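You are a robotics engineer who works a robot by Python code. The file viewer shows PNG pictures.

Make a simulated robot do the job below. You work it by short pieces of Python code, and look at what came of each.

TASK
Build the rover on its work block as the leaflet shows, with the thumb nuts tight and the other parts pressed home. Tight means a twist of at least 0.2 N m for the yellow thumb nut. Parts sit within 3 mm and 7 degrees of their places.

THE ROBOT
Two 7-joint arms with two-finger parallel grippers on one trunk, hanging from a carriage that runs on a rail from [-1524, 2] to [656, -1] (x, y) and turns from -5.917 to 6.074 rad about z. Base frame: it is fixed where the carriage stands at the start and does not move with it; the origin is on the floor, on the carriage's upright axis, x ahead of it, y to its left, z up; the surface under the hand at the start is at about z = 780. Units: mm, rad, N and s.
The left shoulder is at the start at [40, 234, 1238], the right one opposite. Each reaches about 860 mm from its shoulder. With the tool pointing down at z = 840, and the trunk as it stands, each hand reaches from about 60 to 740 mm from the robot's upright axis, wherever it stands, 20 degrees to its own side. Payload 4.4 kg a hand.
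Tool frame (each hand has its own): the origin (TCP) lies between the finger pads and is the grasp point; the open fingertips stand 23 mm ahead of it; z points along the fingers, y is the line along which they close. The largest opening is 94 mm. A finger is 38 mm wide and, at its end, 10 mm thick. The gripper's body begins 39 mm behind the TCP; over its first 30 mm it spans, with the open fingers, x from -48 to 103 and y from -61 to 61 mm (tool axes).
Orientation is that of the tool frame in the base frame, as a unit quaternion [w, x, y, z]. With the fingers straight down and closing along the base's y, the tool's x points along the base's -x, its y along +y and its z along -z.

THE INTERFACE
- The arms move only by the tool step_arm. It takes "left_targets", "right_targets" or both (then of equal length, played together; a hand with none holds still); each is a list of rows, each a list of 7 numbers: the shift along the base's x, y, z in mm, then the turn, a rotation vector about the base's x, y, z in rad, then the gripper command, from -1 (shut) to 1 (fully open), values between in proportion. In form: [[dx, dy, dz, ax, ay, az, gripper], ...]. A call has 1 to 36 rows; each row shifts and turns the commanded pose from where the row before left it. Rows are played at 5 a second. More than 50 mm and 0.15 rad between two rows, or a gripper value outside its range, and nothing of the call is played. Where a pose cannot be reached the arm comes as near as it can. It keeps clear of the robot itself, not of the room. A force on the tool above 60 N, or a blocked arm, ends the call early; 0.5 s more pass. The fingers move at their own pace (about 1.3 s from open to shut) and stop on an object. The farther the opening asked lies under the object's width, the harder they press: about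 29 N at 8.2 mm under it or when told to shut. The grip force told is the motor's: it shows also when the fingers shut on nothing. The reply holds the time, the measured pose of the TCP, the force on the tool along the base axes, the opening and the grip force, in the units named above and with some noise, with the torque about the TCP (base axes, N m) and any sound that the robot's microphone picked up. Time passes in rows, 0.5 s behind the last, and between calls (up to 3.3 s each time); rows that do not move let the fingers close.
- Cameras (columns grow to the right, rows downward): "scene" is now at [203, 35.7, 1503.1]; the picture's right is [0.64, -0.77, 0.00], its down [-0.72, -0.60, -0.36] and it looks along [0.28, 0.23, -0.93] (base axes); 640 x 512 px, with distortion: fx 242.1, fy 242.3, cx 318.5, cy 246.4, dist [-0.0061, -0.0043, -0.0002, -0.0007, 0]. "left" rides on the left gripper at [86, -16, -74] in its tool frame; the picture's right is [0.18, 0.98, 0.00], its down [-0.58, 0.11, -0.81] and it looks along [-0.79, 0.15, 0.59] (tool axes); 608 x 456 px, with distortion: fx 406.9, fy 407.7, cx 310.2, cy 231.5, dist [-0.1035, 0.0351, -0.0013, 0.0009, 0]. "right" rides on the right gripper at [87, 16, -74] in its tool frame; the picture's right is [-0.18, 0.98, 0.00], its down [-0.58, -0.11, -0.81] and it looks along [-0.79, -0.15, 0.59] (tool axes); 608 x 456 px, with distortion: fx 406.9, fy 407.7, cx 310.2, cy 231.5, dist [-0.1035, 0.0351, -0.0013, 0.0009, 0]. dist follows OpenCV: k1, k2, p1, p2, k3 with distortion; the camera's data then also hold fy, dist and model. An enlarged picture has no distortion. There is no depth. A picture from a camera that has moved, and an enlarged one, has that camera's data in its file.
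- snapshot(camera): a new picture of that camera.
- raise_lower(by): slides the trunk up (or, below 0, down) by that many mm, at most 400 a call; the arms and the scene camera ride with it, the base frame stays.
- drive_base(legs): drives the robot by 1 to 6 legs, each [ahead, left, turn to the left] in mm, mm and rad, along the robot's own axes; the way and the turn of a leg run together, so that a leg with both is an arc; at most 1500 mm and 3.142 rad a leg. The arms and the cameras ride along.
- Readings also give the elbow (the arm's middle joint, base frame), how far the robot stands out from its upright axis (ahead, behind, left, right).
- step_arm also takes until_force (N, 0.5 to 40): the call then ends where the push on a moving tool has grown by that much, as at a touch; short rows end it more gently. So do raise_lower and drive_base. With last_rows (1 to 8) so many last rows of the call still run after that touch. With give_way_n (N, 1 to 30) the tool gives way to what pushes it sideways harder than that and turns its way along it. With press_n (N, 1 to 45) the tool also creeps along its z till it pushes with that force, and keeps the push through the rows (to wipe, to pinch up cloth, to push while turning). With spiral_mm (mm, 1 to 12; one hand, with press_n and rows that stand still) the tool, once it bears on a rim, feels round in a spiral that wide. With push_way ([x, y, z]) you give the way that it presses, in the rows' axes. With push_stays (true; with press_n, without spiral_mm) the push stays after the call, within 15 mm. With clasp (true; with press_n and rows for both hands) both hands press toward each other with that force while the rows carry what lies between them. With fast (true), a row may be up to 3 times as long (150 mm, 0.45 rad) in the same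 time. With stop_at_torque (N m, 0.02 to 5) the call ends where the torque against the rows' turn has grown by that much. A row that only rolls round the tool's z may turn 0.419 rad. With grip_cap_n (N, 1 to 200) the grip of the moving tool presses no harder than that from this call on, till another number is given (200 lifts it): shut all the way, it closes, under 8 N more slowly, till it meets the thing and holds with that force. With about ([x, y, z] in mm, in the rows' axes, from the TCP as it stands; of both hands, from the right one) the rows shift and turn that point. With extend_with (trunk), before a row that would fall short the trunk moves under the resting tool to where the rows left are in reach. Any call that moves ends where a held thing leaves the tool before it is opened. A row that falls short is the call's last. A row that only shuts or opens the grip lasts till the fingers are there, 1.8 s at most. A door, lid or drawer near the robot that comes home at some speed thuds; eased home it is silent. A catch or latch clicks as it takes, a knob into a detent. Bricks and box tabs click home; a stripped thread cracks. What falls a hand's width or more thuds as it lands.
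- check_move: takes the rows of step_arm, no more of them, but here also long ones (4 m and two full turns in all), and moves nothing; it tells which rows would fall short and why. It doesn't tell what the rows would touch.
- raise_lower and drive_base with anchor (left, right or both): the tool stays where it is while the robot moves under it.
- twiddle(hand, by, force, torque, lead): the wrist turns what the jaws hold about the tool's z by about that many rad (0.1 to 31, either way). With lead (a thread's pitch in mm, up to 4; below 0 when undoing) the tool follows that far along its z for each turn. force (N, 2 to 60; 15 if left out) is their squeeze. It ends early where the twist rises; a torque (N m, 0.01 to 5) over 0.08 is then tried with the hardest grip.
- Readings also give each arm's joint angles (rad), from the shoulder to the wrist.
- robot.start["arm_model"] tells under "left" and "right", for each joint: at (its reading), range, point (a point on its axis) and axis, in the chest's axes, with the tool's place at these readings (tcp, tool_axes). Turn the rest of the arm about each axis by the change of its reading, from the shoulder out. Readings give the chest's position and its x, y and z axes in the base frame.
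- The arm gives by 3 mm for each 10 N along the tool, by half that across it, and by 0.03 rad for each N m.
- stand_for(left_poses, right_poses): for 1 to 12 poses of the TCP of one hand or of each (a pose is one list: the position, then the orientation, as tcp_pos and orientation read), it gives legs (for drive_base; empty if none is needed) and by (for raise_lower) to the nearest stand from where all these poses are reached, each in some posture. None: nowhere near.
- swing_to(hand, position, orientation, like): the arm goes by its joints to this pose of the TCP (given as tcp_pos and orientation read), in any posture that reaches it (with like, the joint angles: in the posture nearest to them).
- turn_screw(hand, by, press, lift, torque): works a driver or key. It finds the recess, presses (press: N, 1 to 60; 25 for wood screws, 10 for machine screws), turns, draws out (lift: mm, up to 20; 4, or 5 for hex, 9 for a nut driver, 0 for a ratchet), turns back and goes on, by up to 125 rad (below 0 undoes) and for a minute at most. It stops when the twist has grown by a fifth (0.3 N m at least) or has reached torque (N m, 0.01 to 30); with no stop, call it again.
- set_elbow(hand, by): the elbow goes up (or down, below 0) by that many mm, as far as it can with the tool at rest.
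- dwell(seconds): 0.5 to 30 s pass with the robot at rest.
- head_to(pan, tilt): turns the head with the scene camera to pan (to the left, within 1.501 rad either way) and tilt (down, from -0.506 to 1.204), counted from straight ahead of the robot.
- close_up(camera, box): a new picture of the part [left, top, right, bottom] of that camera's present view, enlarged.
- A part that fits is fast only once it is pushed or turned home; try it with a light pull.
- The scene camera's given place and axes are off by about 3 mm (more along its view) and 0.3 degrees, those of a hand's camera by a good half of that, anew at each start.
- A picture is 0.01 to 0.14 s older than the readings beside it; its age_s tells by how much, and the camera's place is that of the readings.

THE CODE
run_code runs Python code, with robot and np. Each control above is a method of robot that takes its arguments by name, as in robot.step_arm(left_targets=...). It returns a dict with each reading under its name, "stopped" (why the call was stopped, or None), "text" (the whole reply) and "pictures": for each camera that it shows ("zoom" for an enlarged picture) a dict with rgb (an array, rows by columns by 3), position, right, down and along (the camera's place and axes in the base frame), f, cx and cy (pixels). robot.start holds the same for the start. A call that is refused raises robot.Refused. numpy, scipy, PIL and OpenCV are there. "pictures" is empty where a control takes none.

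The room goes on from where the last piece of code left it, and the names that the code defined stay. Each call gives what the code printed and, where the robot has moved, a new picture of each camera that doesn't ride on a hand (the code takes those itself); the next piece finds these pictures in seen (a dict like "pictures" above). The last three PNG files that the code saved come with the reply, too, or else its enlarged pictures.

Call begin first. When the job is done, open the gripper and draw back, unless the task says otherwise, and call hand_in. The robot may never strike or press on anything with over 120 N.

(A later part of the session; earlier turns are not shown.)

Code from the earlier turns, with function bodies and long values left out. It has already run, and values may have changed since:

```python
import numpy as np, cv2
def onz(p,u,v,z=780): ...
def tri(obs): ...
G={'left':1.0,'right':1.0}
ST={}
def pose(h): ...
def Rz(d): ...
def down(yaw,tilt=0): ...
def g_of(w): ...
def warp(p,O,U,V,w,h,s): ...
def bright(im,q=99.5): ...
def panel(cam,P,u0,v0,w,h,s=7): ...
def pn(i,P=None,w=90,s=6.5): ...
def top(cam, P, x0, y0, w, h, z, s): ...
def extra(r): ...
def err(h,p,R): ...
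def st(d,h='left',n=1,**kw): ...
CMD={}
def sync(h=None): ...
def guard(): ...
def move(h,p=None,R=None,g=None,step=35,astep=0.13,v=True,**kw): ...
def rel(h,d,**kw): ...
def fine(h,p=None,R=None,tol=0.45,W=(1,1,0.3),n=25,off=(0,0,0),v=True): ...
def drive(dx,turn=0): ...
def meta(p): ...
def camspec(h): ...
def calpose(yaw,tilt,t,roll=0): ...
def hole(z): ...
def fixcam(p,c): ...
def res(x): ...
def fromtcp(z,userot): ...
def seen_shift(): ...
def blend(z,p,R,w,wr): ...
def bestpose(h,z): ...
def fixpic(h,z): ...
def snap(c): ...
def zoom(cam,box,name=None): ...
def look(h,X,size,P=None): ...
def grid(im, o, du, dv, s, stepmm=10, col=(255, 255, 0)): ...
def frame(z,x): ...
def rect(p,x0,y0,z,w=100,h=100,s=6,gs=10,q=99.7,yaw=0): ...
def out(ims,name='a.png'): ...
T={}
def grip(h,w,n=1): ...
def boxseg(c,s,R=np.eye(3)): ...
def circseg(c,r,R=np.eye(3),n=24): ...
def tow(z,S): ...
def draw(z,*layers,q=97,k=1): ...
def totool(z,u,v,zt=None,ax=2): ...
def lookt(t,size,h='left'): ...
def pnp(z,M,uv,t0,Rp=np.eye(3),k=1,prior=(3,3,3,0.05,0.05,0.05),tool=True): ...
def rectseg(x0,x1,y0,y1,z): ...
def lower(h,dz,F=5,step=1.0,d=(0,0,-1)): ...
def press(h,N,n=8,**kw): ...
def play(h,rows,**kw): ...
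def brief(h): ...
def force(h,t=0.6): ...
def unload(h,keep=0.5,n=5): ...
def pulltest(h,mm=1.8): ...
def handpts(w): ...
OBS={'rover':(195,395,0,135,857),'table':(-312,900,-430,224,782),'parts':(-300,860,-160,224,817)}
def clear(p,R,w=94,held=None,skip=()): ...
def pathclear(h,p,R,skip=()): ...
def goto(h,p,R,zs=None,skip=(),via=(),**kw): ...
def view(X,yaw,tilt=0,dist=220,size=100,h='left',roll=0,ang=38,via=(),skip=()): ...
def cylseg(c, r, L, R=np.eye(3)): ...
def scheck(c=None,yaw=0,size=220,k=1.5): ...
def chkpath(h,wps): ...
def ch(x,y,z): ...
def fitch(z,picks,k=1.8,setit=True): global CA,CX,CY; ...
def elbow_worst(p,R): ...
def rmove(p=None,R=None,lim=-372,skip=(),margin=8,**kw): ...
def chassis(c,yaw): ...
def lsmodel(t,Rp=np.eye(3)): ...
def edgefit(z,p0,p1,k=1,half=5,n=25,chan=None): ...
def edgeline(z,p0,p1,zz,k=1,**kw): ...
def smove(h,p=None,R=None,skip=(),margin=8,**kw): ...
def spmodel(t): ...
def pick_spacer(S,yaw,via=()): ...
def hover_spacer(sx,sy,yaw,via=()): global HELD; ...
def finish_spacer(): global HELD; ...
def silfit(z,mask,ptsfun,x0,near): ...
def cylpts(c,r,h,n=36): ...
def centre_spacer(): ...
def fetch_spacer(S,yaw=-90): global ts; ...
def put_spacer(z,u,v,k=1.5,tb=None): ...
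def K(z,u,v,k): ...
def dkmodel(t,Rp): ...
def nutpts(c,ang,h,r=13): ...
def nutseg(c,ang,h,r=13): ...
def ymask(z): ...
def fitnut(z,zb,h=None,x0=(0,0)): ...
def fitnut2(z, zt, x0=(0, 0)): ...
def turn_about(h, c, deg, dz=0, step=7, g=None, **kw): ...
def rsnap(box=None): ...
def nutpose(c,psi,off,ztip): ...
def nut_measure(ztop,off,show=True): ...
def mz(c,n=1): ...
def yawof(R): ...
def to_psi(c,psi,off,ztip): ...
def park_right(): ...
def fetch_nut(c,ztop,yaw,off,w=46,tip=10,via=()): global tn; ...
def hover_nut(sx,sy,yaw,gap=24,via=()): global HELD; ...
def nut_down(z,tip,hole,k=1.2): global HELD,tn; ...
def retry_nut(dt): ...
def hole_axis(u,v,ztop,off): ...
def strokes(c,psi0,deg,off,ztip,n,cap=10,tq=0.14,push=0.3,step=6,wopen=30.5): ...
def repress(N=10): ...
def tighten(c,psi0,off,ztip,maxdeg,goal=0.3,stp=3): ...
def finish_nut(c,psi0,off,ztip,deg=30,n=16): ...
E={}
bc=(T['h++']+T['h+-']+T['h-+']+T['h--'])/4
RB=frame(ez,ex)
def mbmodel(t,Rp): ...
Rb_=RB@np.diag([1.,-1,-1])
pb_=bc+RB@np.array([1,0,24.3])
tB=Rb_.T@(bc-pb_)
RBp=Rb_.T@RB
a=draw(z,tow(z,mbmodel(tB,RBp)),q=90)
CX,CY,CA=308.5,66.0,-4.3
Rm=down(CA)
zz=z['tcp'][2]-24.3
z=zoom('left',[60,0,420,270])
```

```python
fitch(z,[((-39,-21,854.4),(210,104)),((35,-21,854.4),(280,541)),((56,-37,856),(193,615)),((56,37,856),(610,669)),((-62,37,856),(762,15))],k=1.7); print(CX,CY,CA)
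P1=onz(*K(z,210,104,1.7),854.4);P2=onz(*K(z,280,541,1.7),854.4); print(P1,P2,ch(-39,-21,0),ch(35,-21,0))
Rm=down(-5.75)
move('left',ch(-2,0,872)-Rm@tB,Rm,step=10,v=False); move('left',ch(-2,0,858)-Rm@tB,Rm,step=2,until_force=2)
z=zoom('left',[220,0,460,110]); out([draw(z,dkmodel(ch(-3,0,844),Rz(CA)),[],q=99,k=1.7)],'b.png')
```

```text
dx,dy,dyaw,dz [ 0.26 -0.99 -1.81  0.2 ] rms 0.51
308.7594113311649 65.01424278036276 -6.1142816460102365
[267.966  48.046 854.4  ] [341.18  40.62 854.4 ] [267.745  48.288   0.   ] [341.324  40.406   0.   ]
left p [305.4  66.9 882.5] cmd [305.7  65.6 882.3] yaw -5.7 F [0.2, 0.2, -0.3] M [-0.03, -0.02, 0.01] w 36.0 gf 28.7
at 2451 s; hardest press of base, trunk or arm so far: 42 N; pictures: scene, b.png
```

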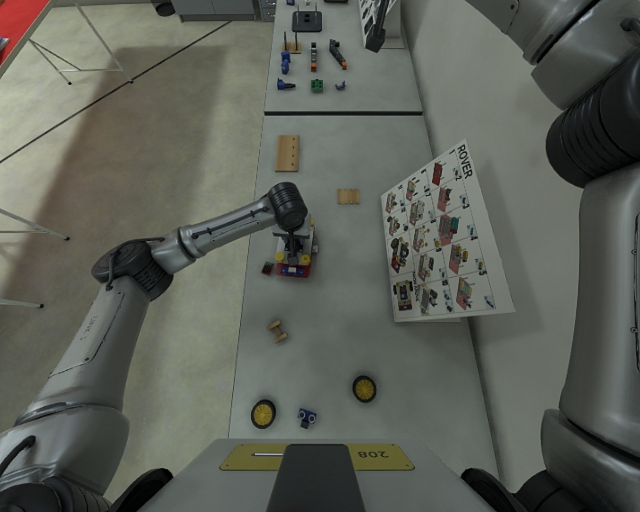

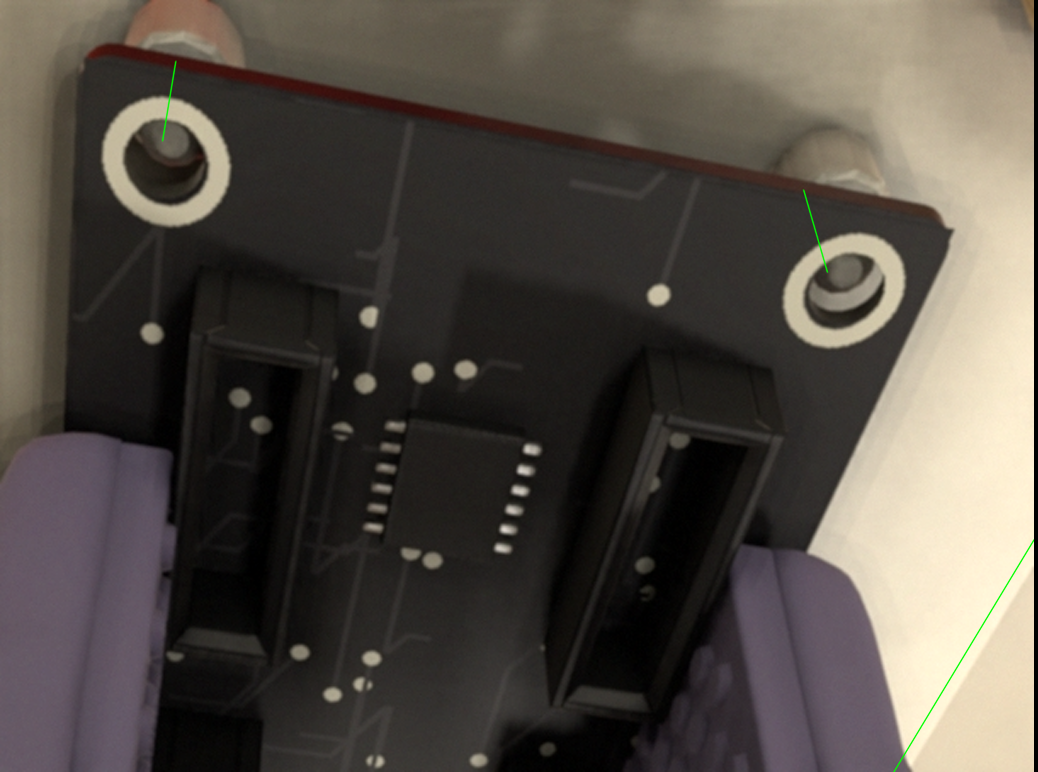

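```python
hs=[totool(*K(z,*uv,1.7),24.3) for uv in[(166,161),(844,291)]]; zt_=z['tcp'][2]-854.4; ps_=[totool(*K(z,*uv,1.7),zt_) for uv in[(173,139),(846,272)]]
print(hs,ps_); d=np.mean(ps_,0)-np.mean(hs,0); d[2]=0
rel('left',z['Rt']@d*0.8,v=False)
lower('left',10,8,step=0.5); print('board top',pose('left')[0][2]-24.3)
```

```text
[array([ 36.368, -20.851,  24.3  ]), array([36.122, 20.802, 24.3  ])] [array([ 35.914, -20.685,  27.899]), array([35.506, 21.803, 27.899])]
  >> heard: snap
  >> stopped in row 19 (left hand): the force on the tool changed by as much as was asked; the commanded pose now lies on the row's line, as far along as the tool got
left p [305.7  66.8 877.7] cmd [306.2  66.1 877.7] yaw -5.7 F [-0.4, -0.4, 0.6] M [0.03, 0.08, 0.02] w 36.0 gf 28.7 
board top 853.4000000000001
at 2455 s; hardest press of base, trunk or arm so far: 42 N; pictures: scene
```

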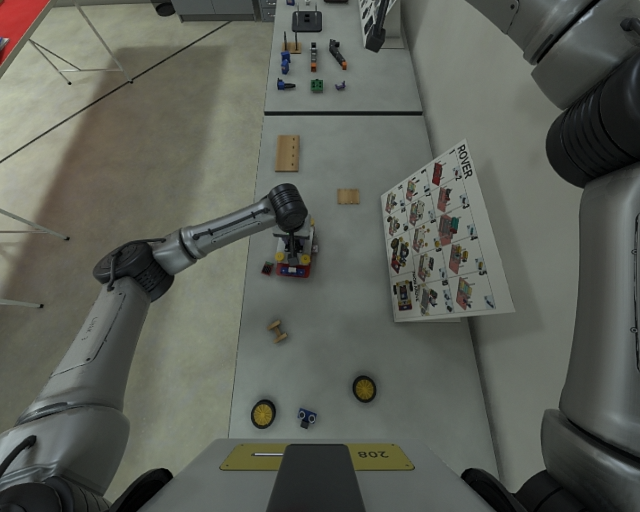

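```python
def push_steps(h,N,d=(0,0,-1),mm=1.5,nmax=10):
    d=np.array(d,float); tot=0
    for i in range(nmax):
        play(h,[[*(d*mm/3),0,0,0,G[h]]]*3+[[0,0,0,0,0,0,G[h]]]*2); tot+=mm; F=np.array(ST[h+'_wrist_force']); print(pose(h)[0],F,ST[h+'_moment'])
        if -F@d>N or ST['stopped']: break
    return tot,-F@d
tot,F=push_steps('left',19)
z=zoom('left',[160,0,490,250]); out([draw(z,q=99,k=1.2)])
play('left',[[0,0,F/2.6/6,0,0,0,G['left']]]*6); print(force('left'))
```

```text
[305.7  66.7 877.7] [ 0.8 -0.4  3.4] [0.0, 0.38, 0.0]
[305.7  66.7 877.7] [-1.6  2.7  8.4] [0.03, 0.34, -0.01]
[305.7  66.7 877.7] [-2.7  0.9 10.2] [0.0, 0.3, -0.02]
[305.8  66.7 877.7] [-3.8  2.  15. ] [0.05, 0.32, 0.02]
[305.9  66.6 877.7] [-4.   2.4 15.6] [0.1, 0.32, 0.03]
[306.   66.6 877.7] [-5.2  0.9 18.8] [0.08, 0.35, -0.01]
[306.   66.6 877.7] [-3.9  2.1 22.4] [0.07, 0.37, 0.03]
[0.4 0.1 4.4]
at 2465 s; hardest press of base, trunk or arm so far: 42 N; pictures: scene, a.png
```

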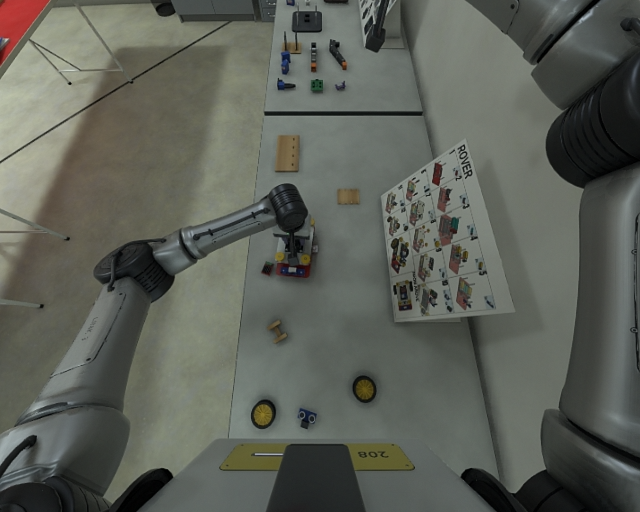

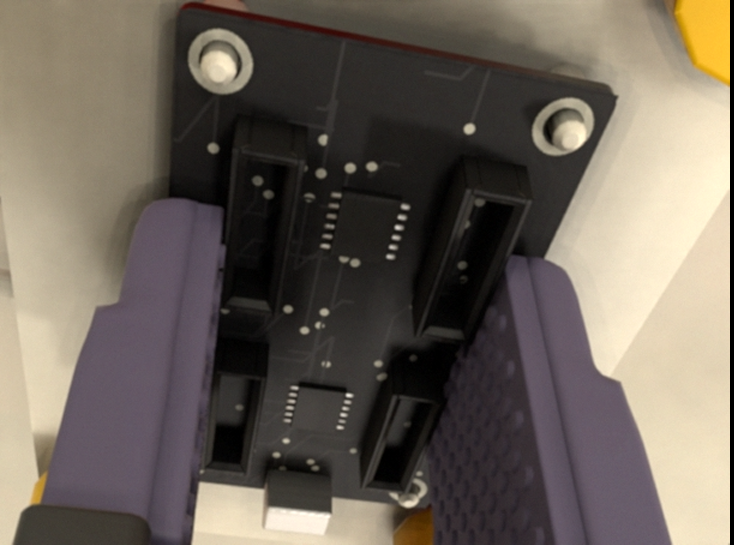

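```python
grip('left',43); sync('left'); HELD=None; rel('left',[0,0,60],step=10,v=False); grip('left',94)
OBS['rover']=(195,384,-4,130,863)
Va=view(ch(-2,0,848),-96,-28,270,140,ang=46)
out([draw(Va,q=95,k=1.6)[::-1,::-1]])
RM=np.array([233,152,790.])
Ra_=view(RM,-105,12,200,55); Rb2=view(RM,-20,-10,220,55)
out([draw(Ra_),draw(Rb2)],'b.png')
```

```text
left p [306.   66.5 877.9] cmd [306.2  66.1 875.8] yaw -5.7 F [-0.1, 0.2, -0.7] M [-0.01, -0.01, -0.01] w 42.8 gf 0.0 
left p [305.9  66.1 935.8] cmd [306.   66.3 936.4] yaw -5.7 F [1.0, 0.5, 0.2] M [0.02, -0.02, -0.04] w 94.0 gf 0.0
at 2481 s; hardest press of base, trunk or arm so far: 42 N; pictures: scene, a.png, b.png
```

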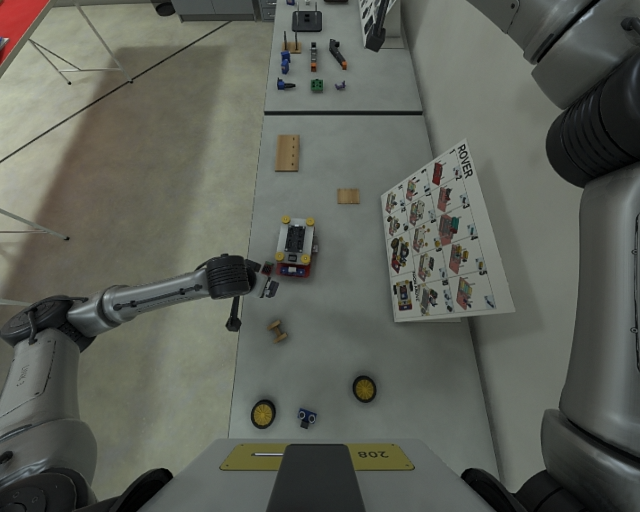

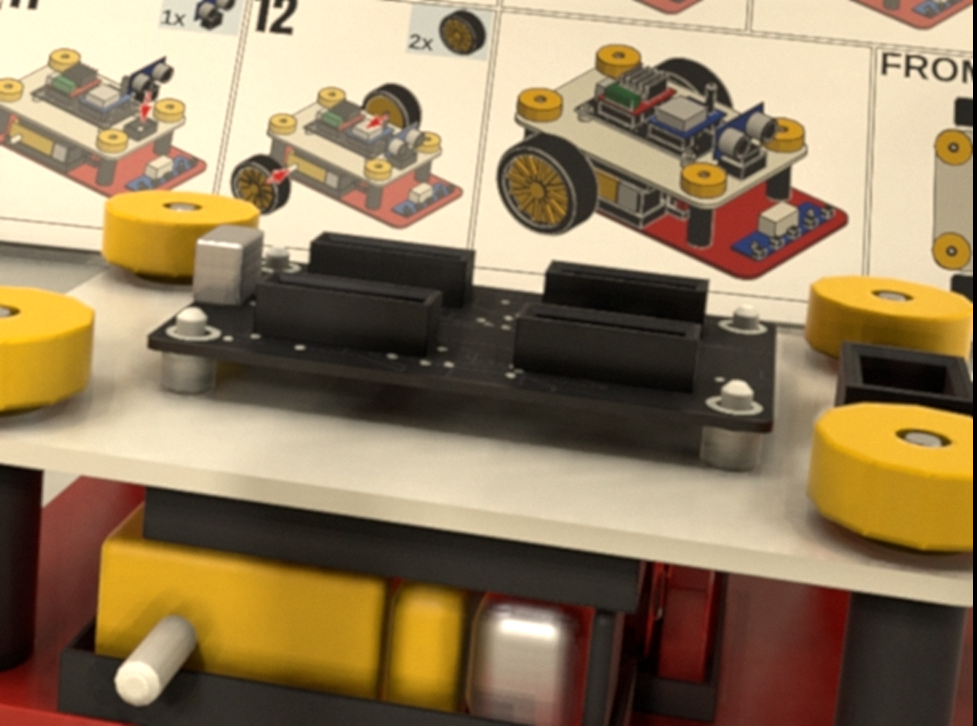

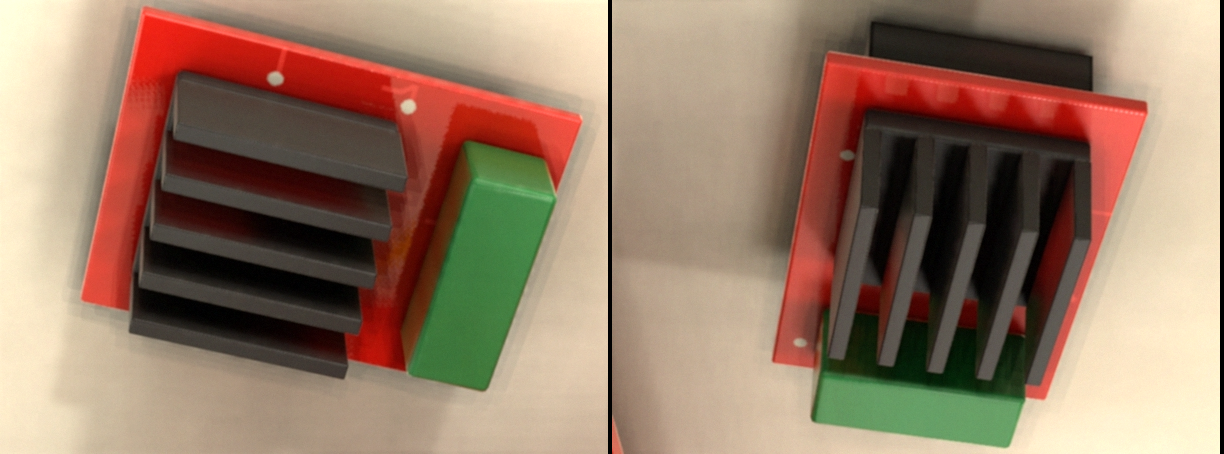

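```python
pp={'c-+':((141,12),(535,112)),'c++':((581,122),(432,400)),'c--':((82,301),(213,62)),'s-+':((172,126),(479,241)),'s++':((406,176),(428,386)),'s--':((129,333),(248,208)),'s+-':((345,379),(217,358)),'g++':((557,200),(397,447)),'g+-':((487,392),(198,420)),'g-+':((470,181),(414,396))}
for k,(a,b) in pp.items(): T[k],e=tri([(Ra_,*a),(Rb2,*b)]); E[k]=e[0]
rc=(T['c++']+T['c--'])/2; d=T['c++']-T['c-+']+T['s++']-T['s-+']+T['s+-']-T['s--']; d2=T['c-+']-T['c--']+T['s-+']-T['s--']+T['s++']-T['s+-']
ra=np.degrees(np.arctan2(d[1],d[0])); print(rc,ra,np.degrees(np.arctan2(d2[1],d2[0]))-90)
for k in pp: print(k,(Rz(-ra)@(T[k]-rc)).round(1),E[k])
for uv in[(259,23),(481,57)]: print(Rz(-ra)@(onz(Rb2,*uv,780)-rc))
Vs=view(ch(-2,0,857),-96,22,200,110)
out([draw(Vs,mbmodel(ch(-2,0,850.6),Rz(CA+180)),q=90,k=1.6)])
```

```text
[234.943 154.146 790.754] -19.057293635357926 -18.41746037593552
c-+ [-20.2  14.1   0.2] 0.3
c++ [20.  14.   0.1] 0.34
c-- [-20.  -14.   -0.1] 0.31
s-+ [-16.5  10.   12.1] 0.35
s++ [ 3.9 10.1 11.6] 0.27
s-- [-16.1  -9.8  11.7] 0.29
s+- [ 4.  -9.8 11.6] 0.35
g++ [18.   9.9  8.3] 0.45
g+- [ 18.1 -10.    8. ] 0.36
g-+ [10.   9.8  8.3] 0.53
[-15.383  -9.48  -10.754]
[-15.407  10.793 -10.754]
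at 2485 s; hardest press of base, trunk or arm so far: 42 N; pictures: scene, a.png
```

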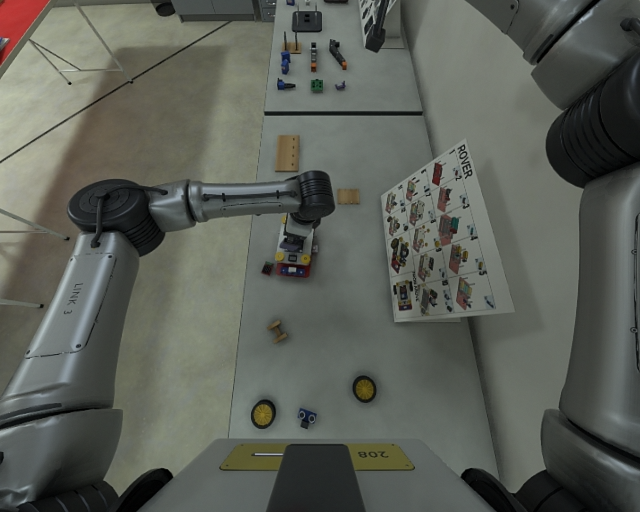

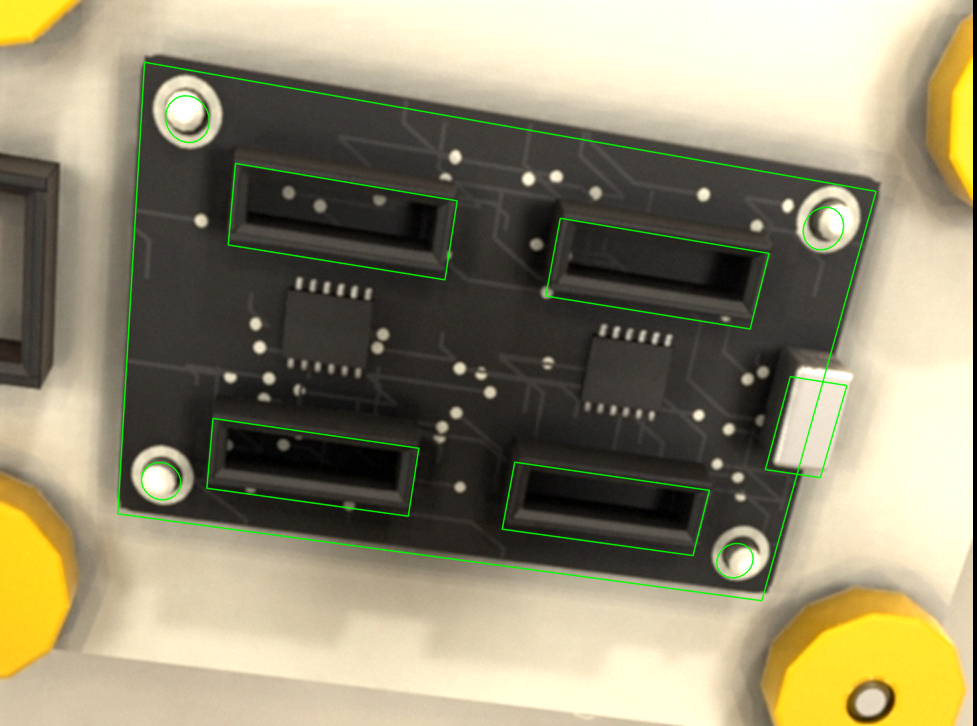

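```python
fitch(Vs,[((-39,21,850.6),(187,111)),((35,21,850.6),(829,219)),((-39,-21,850.6),(162,475)),((35,-21,850.6),(741,553))],k=1.6); print(CX,CY,CA)
def xf(S,t,Rp): return [(np.array(t)+Rp@a,np.array(t)+Rp@b) for a,b in S]
RED=rectseg(-20,20,-14,14,0)+rectseg(-16,4,-10,10,11.8)+rectseg(10,18,-10,10,8.1)+rectseg(12.5,15.5,-10,10,-10.7)+rectseg(-15.5,-12.5,-10,10,-10.7)
ra=-18.8; Rr_=down(ra-90); tr=np.array([-6,-1,24.8]); Rrp=Rr_.T@Rz(ra); pr_=rc-Rr_@tr
move('left',[*CMD['left']['p'][:2],945],g=g_of(44),v=False)
smove('left',[*pr_[:2],945],Rr_,v=False); move('left',pr_+[0,0,75],step=15,v=False)
move('left',pr_+[0,0,15],step=4,until_force=2)
z=look('left',rc,100); out([draw(z,xf(RED,rc,Rz(ra)),q=95,k=1.3)])
```

```text
dx,dy,dyaw,dz [0.3  1.09 0.25 0.64] rms 0.49
309.05651408472545 66.10878363077768 -5.865460831893406
left p [239.3 159.5 830.5] cmd [238.  159.5 830.5] yaw -108.6 F [-1.2, -0.6, 0.2] M [-0.02, -0.01, -0.01] w 44.1 gf 0.0
at 2492 s; hardest press of base, trunk or arm so far: 42 N; pictures: scene, a.png
```

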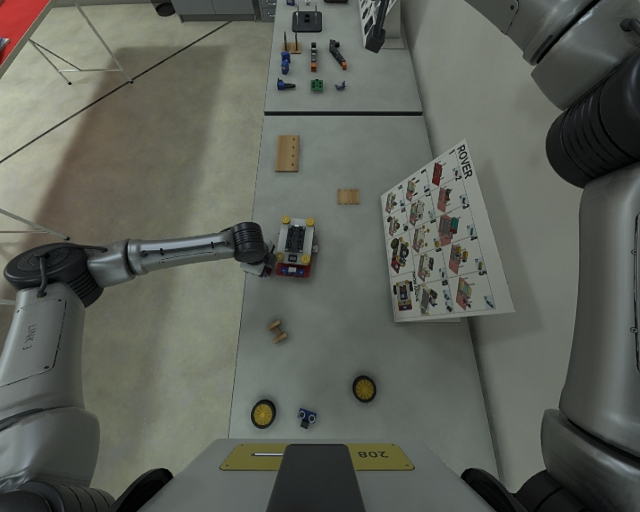

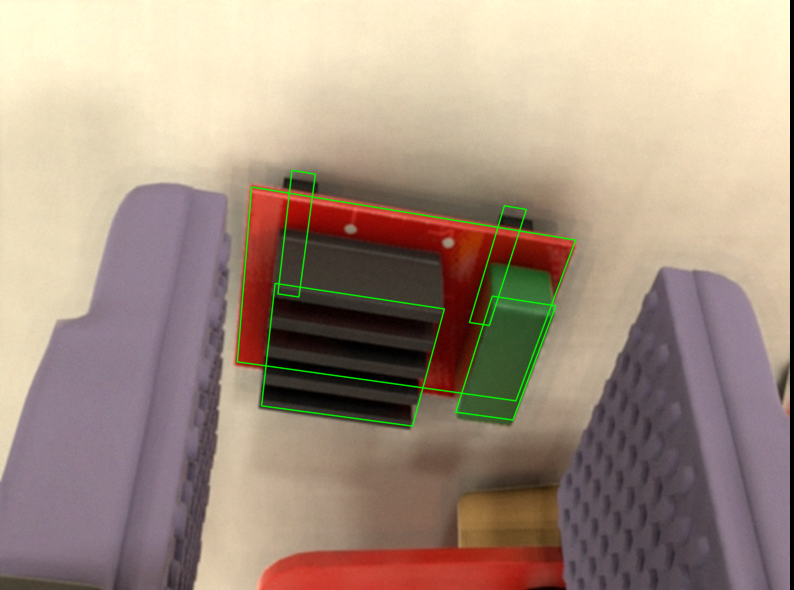

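```python
print(len(RED)); print(rc,ra)
z0=look('left',rc,110)
a=draw(z0,xf(RED,rc,Rz(ra-90)) )
move('left',pr_,step=2.5,until_force=2)
z1=look('left',rc,110)
out([a,draw(z1)])
```

```text
20
[234.943 154.146 790.754] -18.8
left p [237.7 159.8 816.2] cmd [237.8 159.5 815.6] yaw -108.6 F [-0.8, 0.1, -0.6] M [0.02, -0.02, -0.02] w 44.1 gf 0.0
at 2494 s; hardest press of base, trunk or arm so far: 42 N; pictures: scene, a.png
```

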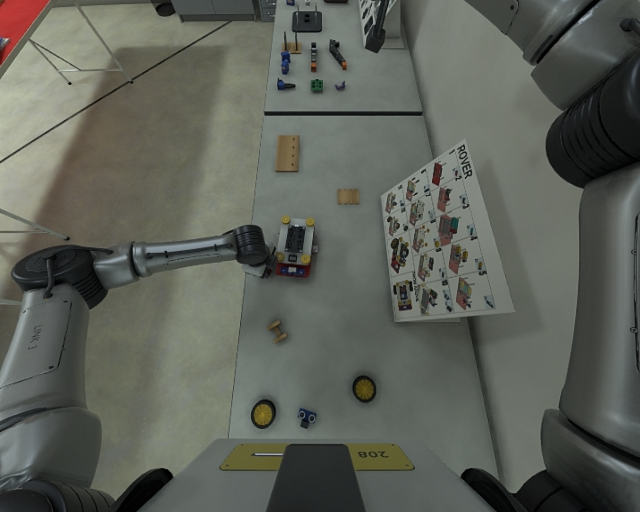

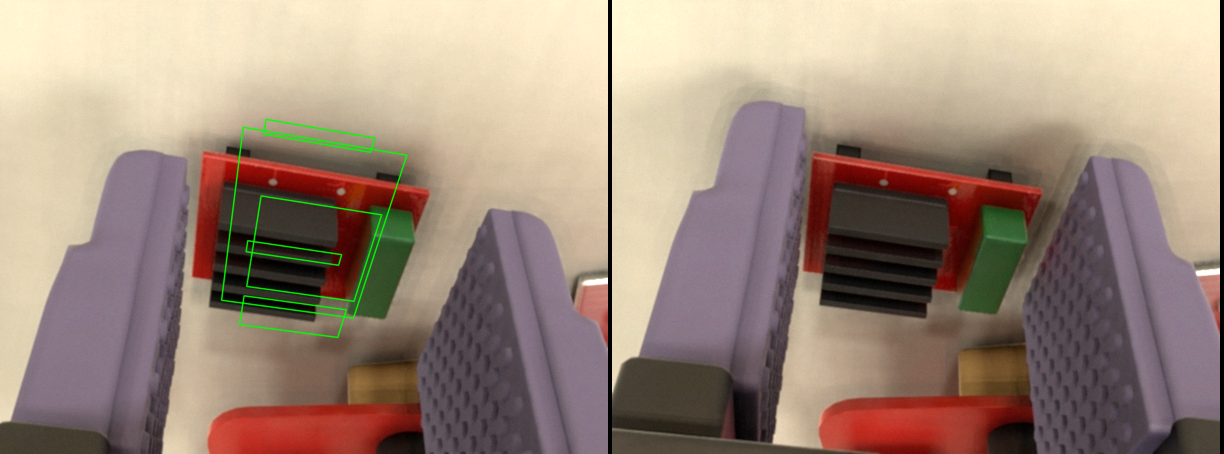

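```python
grip('left',0)
print(force('left'))
z1=lookt(tr,80)
P=z1
out([draw(z1,xf(RED,P['tcp']+P['Rt']@tr,P['Rt']@Rrp),k=2)])
print(RED)
```

```text
left p [237.7 159.8 816.1] cmd [237.8 159.5 815.6] yaw -109.0 F [0.9, 0.1, 0.0] M [0.02, -0.01, 0.01] w 32.9 gf 28.9 
[-0.3  0.4  0.6]
[(array([-20., -14.,   0.]), array([ 20., -14.,   0.])), (array([ 20., -14.,   0.]), array([20., 14.,  0.])), (array([20., 14.,  0.]), array([-20.,  14.,   0.])), (array([-20.,  14.,   0.]), array([-20., -14.,   0.])), (array([-16. , -10. ,  11.8]), array([  4. , -10. ,  11.8])), (array([  4. , -10. ,  11.8]), array([ 4. , 10. , 11.8])), (array([ 4. , 10. , 11.8]), array([-16. ,  10. ,  11.8])), (array([-16. ,  10. ,  11.8]), array([-16. , -10. ,  11.8])), (array([ 10. , -10. ,   8.1]), array([ 18. , -10. ,   8.1])), (array([ 18. , -10. ,   8.1]), array([18. , 10. ,  8.1])), (array([18. , 10. ,  8.1]), array([10. , 10. ,  8.1])), (array([10. , 10. ,  8.1]), array([ 10. , -10. ,   8.1])), (array([ 12.5, -10. , -10.7]), array([ 15.5, -10. , -10.7])), (array([ 15.5, -10. , -10.7]), array([ 15.5,  10. , -10.7])), (array([ 15.5,  10. , -10.7]), array([ 12.5,  10. , -10.7])), (array([ 12.5,  10. , -10.7]), array([ 12.5, -10. , -10.7])), (array([-15.5, -10. , -10.7]), array([-12.5, -10. , -10.7])), (array([-12.5, -10. , -10.7]), array([-12.5,  10. , -10.7])), (array([-12.5,  10. , -10.7]), array([-15.5,  10. , -10.7])), (array([-15.5,  10. , -10.7]), array([-15.5, -10. , -10.7]))]
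at 2495 s; hardest press of base, trunk or arm so far: 42 N; pictures: scene, a.png
```

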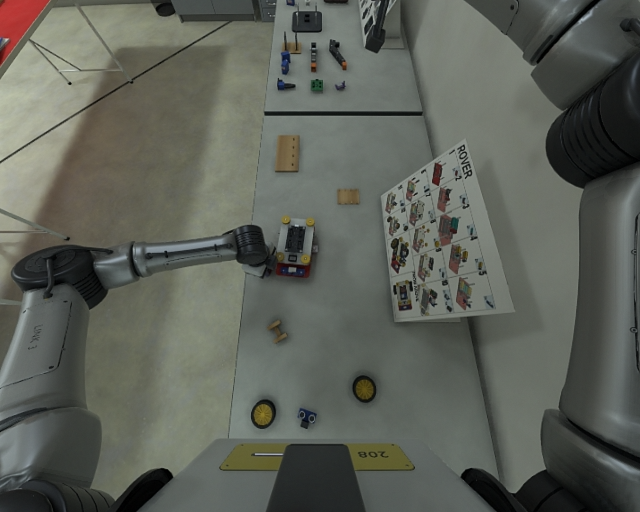

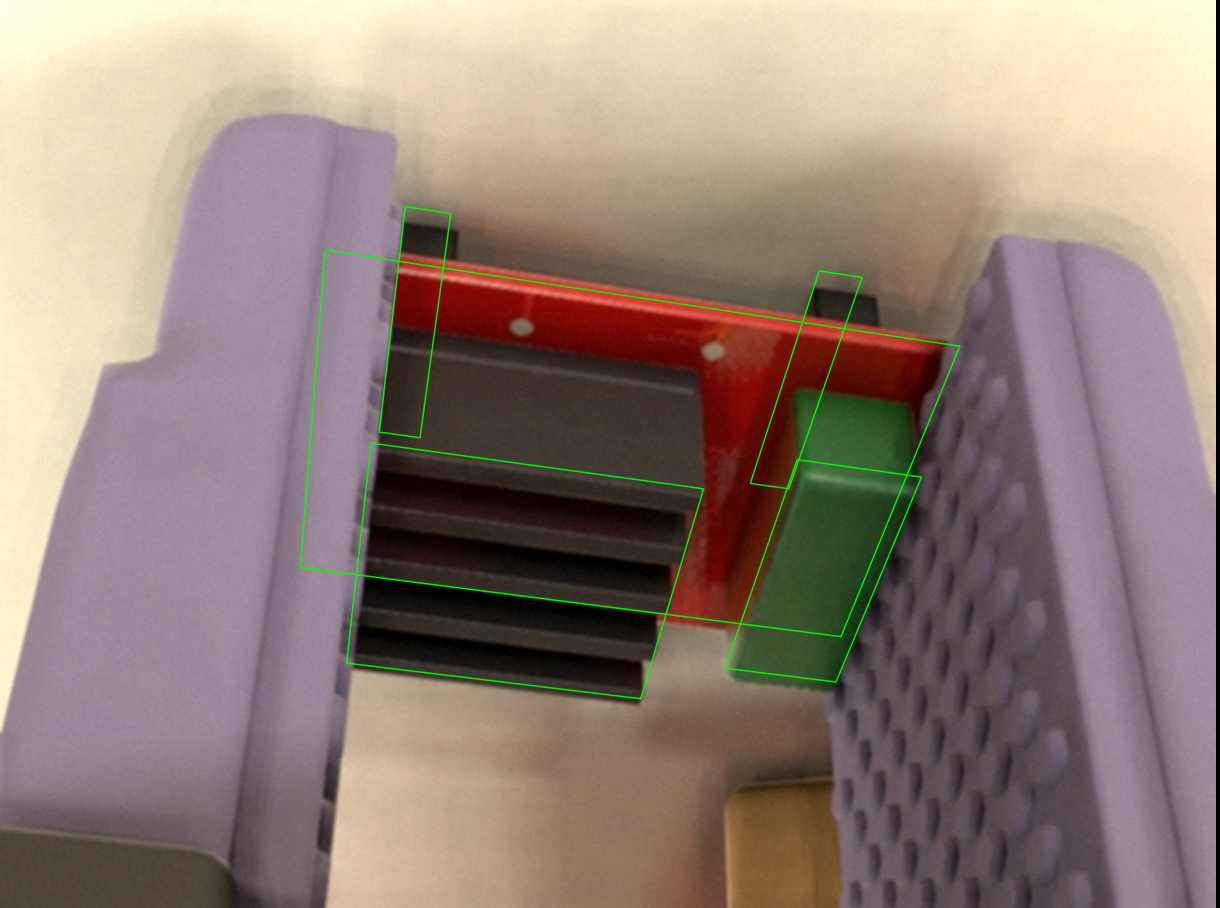

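```python
rel('left',[0,0,20],step=5,until_force=4)
rel('left',[0,0,105],step=20)
print(HELD)
Rt=down(CA,0)
Xs=ch(15.2,0,861.3)
pt=Xs-Rt@tr
print(pt)
smove('left',pt+[0,0,55],Rt)
smove('left',pt+[0,0,25],Rt,skip=('rover',),step=10)
z1=look('left',ch(5,0,860),100)
P=z1
out([draw(z1,xf(RED,P['tcp']+P['Rt']@tr,P['Rt']@Rrp),mbmodel(ch(-2,0,850.6),Rz(CA+180)),k=2)])
```

```text
left p [238.1 159.9 835.5] cmd [237.8 159.6 835.6] yaw -109.0 F [0.8, 0.6, 0.2] M [0.01, 0.01, -0.01] w 32.9 gf 29.1 
left p [238.  159.4 942. ] cmd [237.9 159.6 940.8] yaw -109.0 F [0.9, -0.2, 0.0] M [0.03, 0.02, -0.02] w 32.9 gf 29.1 
None
[318.311  66.163 886.1  ]
left p [318.1  65.3 939.7] cmd [318.3  66.  940.9] yaw -6.2 F [-0.8, -0.1, 0.7] M [-0.01, -0.02, 0.01] w 32.9 gf 29.1 
left p [318.5  65.9 910.2] cmd [318.3  66.1 911. ] yaw -6.2 F [0.2, 0.9, 0.0] M [-0.02, -0.02, -0.03] w 32.9 gf 28.7
at 2503 s; hardest press of base, trunk or arm so far: 42 N; pictures: scene, a.png
```

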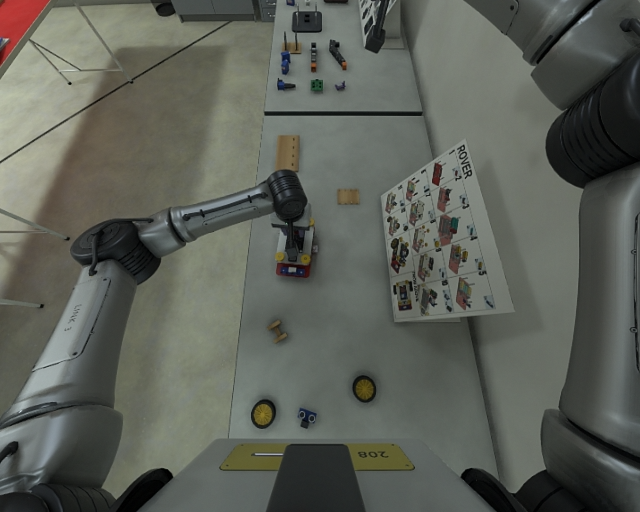

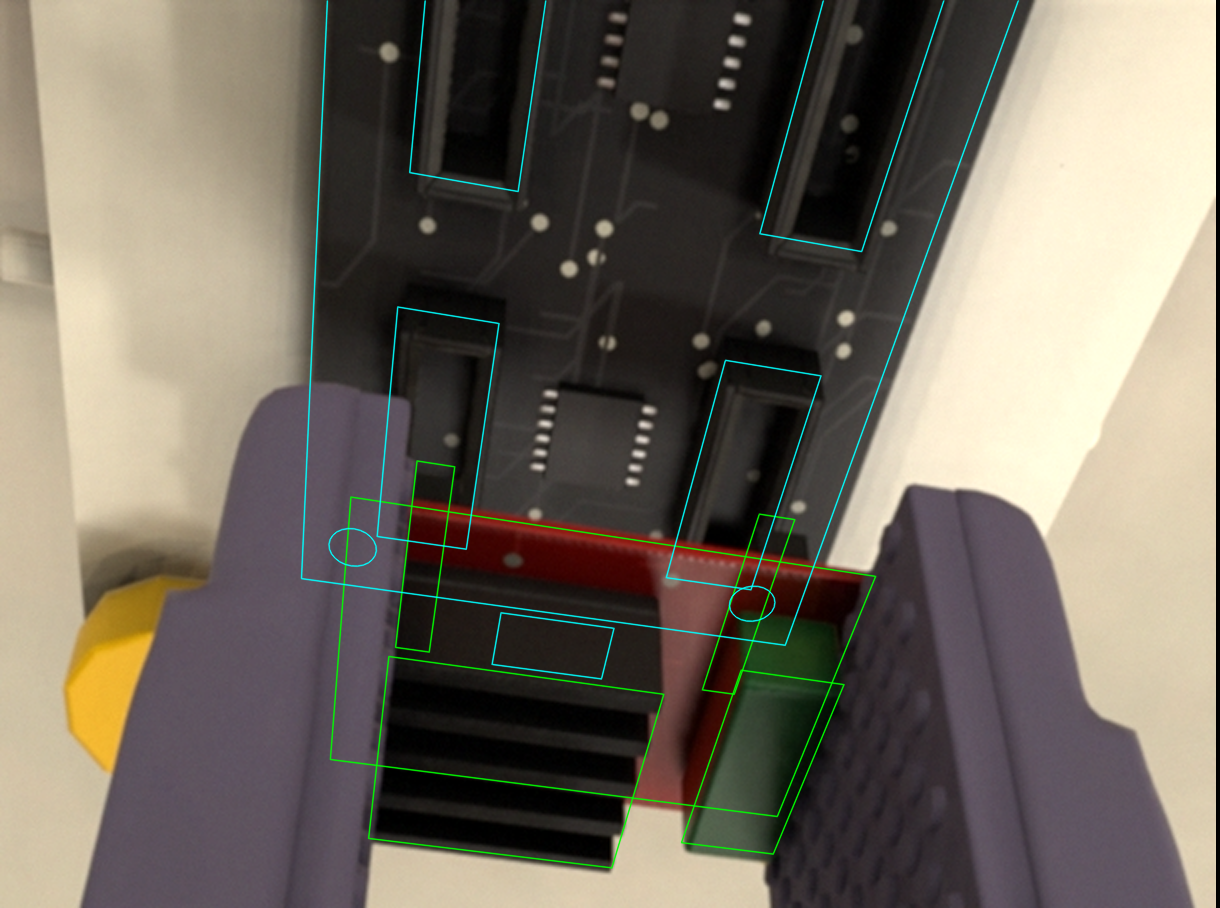

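```python
zA=look('left',ch(-3,0,857.6),70)
out([draw(zA,k=2,q=80)])
```

```text
at 2503 s; hardest press of base, trunk or arm so far: 42 N; pictures: a.png
```

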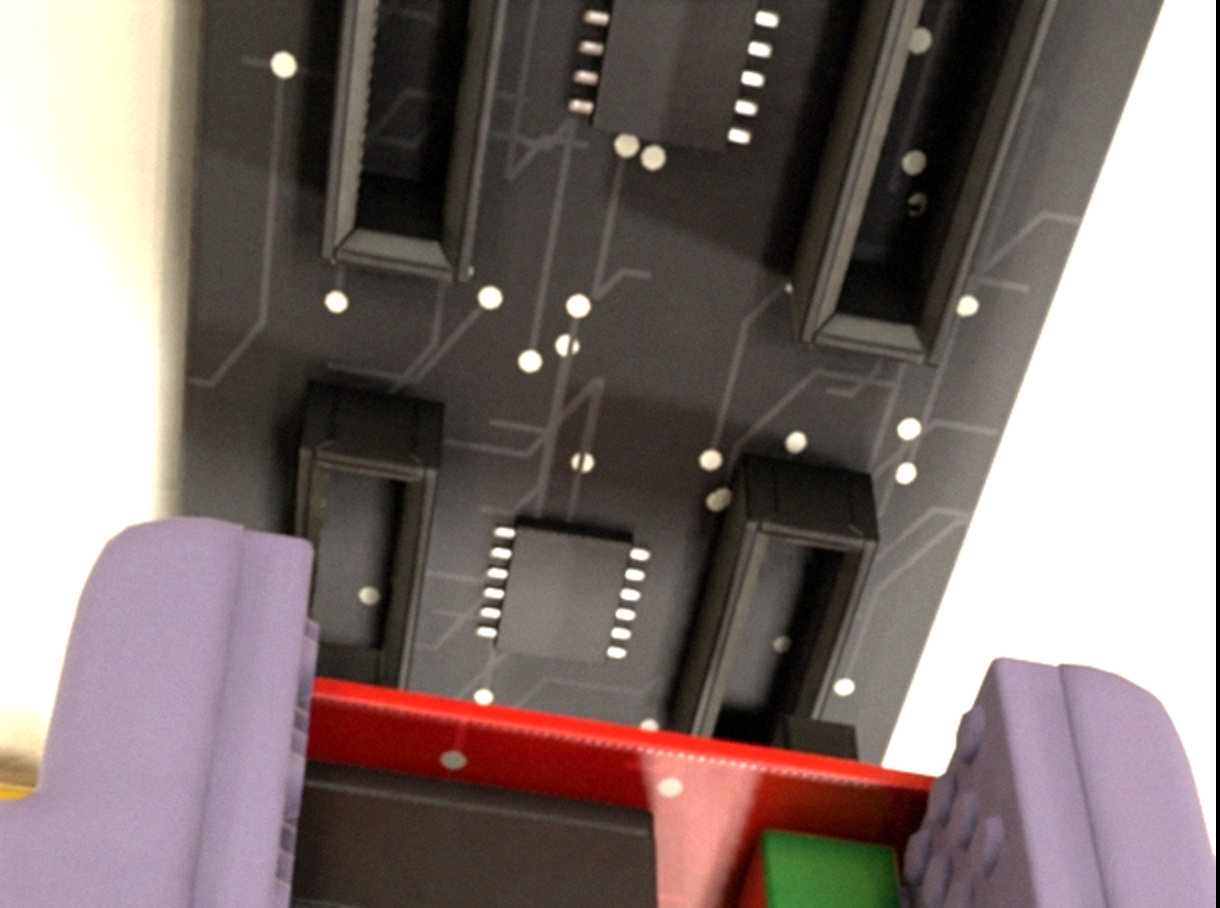

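```python
def loc(X): return Rz(-CA)@(np.array(X)-[CX,CY,0])
for nm,pts,zz in [('front sock rear end',[(322,260),(466,281),(798,342),(935,365)],857.6),('rear sock front end',[(298,449),(439,470),(746,521),(878,542)],857.6),('rear sock base',[(308,383),(443,403),(741,453),(871,474)],850.6),('board edges',[(200,60),(181,500),(1160,5),(885,760)],850.6)]:
    print(nm,[loc(onz(*K(zA,u,v,2),zz))[:2].round(1) for u,v in pts])
zt=zA['tcp'][2]-tr[2]
for dz in (-10.7,-9,-8):
    print('pin',dz,[loc(onz(*K(zA,u,v,2),zt+dz))[:2].round(1) for u,v in [(783,713),(856,724)]])
print('pcb edge',[loc(onz(*K(zA,u,v,2),zt))[:2].round(1) for u,v in [(313,694),(925,790)]])
print(loc(zA['tcp']),loc(CMD['left']['p']))
```

```text
front sock rear end [array([ -7. , -17.7]), array([-7.2, -9.3]), array([-7. , 10.8]), array([-7. , 19.4])]
rear sock front end [array([  5.5, -18.1]), array([ 5.3, -9.2]), array([ 5.5, 10.7]), array([ 5.4, 19.5])]
rear sock base [array([  5.2, -18. ]), array([ 5. , -9.2]), array([ 5.1, 10.6]), array([ 5.1, 19.5])]
board edges [array([-13.6, -25.7]), array([ 15.2, -25.6]), array([-26.1,  27.1]), array([28. , 27.4])]
pin -10.7 [array([ 6.5, 12.4]), array([ 6.5, 16.9])]
pin -9 [array([ 5.2, 11.9]), array([ 5.2, 16.4])]
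pin -8 [array([ 4.4, 11.7]), array([ 4.4, 16.1])]
pcb edge [array([  1.6, -15.6]), array([ 2.1, 18.8])]
[  9.093   0.828 910.638] [  9.229   0.968 910.98 ]
at 2503 s; hardest press of base, trunk or arm so far: 42 N; pictures: none, as the robot has not moved
```

```python
pt=ch(16.3,0.7,861.3)-Rt@tr
move('left',pt+[0,0,9],Rt,step=2,until_force=2)
zA=look('left',ch(3,0,857.6),60)
out([draw(zA,k=2,q=75)])
```

```text
left p [319.3  66.5 894.4] cmd [319.5  66.7 895. ] yaw -6.1 F [0.2, -0.5, -1.0] M [-0.06, 0.01, 0.01] w 32.9 gf 29.1
at 2505 s; hardest press of base, trunk or arm so far: 42 N; pictures: scene, a.png
```

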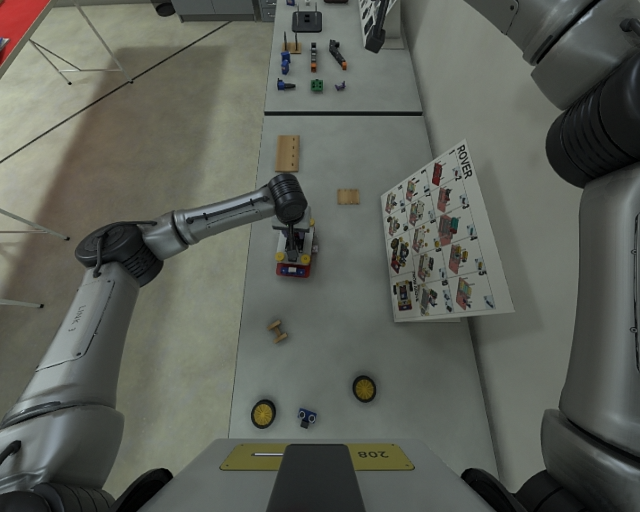

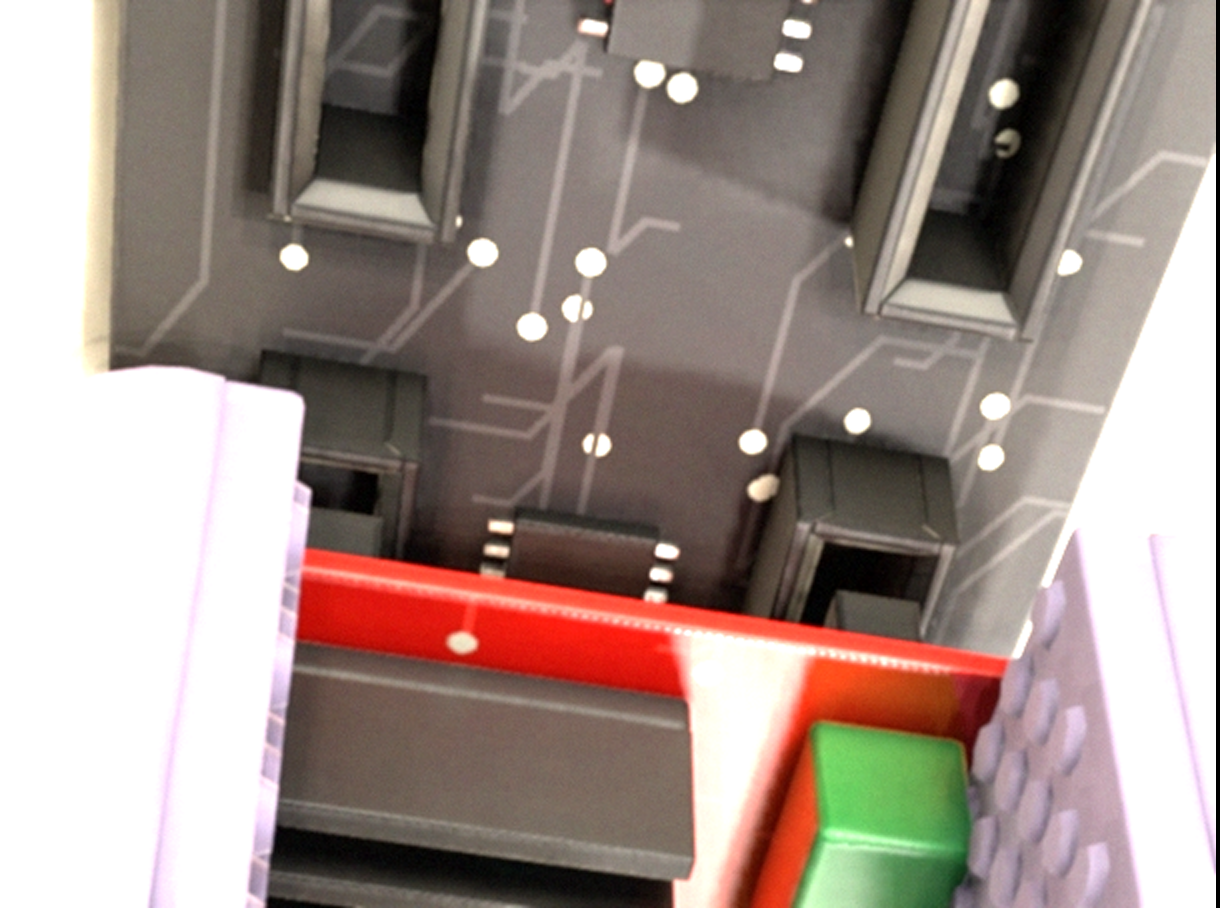

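```python
print('sock',[loc(onz(*K(zA,u,v,2),857.6))[:2].round(1) for u,v in [(417,463),(798,522),(955,545)]])
zt=zA['tcp'][2]-tr[2]
for dz in (-10.7,-9.5):
    print('pin',dz,zt+dz,[loc(onz(*K(zA,u,v,2),zt+dz))[:2].round(1) for u,v in [(382,515),(838,590),(920,602)]])
lower('left',4,F=3,step=0.7)
zA=look('left',ch(3,0,857.6),60)
out([draw(zA,k=2,q=75)])
```

```text
sock [array([ 4.7, -9.7]), array([ 4.7, 10.4]), array([ 4.6, 18.9])]
pin -10.7 859.1102155307807 [array([  7. , -11.2]), array([ 7.4, 13.2]), array([ 7.4, 17.7])]
pin -9.5 860.3102155307807 [array([  6.1, -11.2]), array([ 6.5, 12.9]), array([ 6.5, 17.4])]
  >> stopped in row 6 (left hand): the force on the tool changed by as much as was asked; the commanded pose now lies on the row's line, as far along as the tool got
left p [319.1  66.7 890.4] cmd [319.5  66.7 890.4] yaw -6.2 F [-0.2, 0.7, 0.8] M [0.02, 0.02, 0.0] w 32.9 gf 29.5
at 2507 s; hardest press of base, trunk or arm so far: 42 N; pictures: scene, a.png
```

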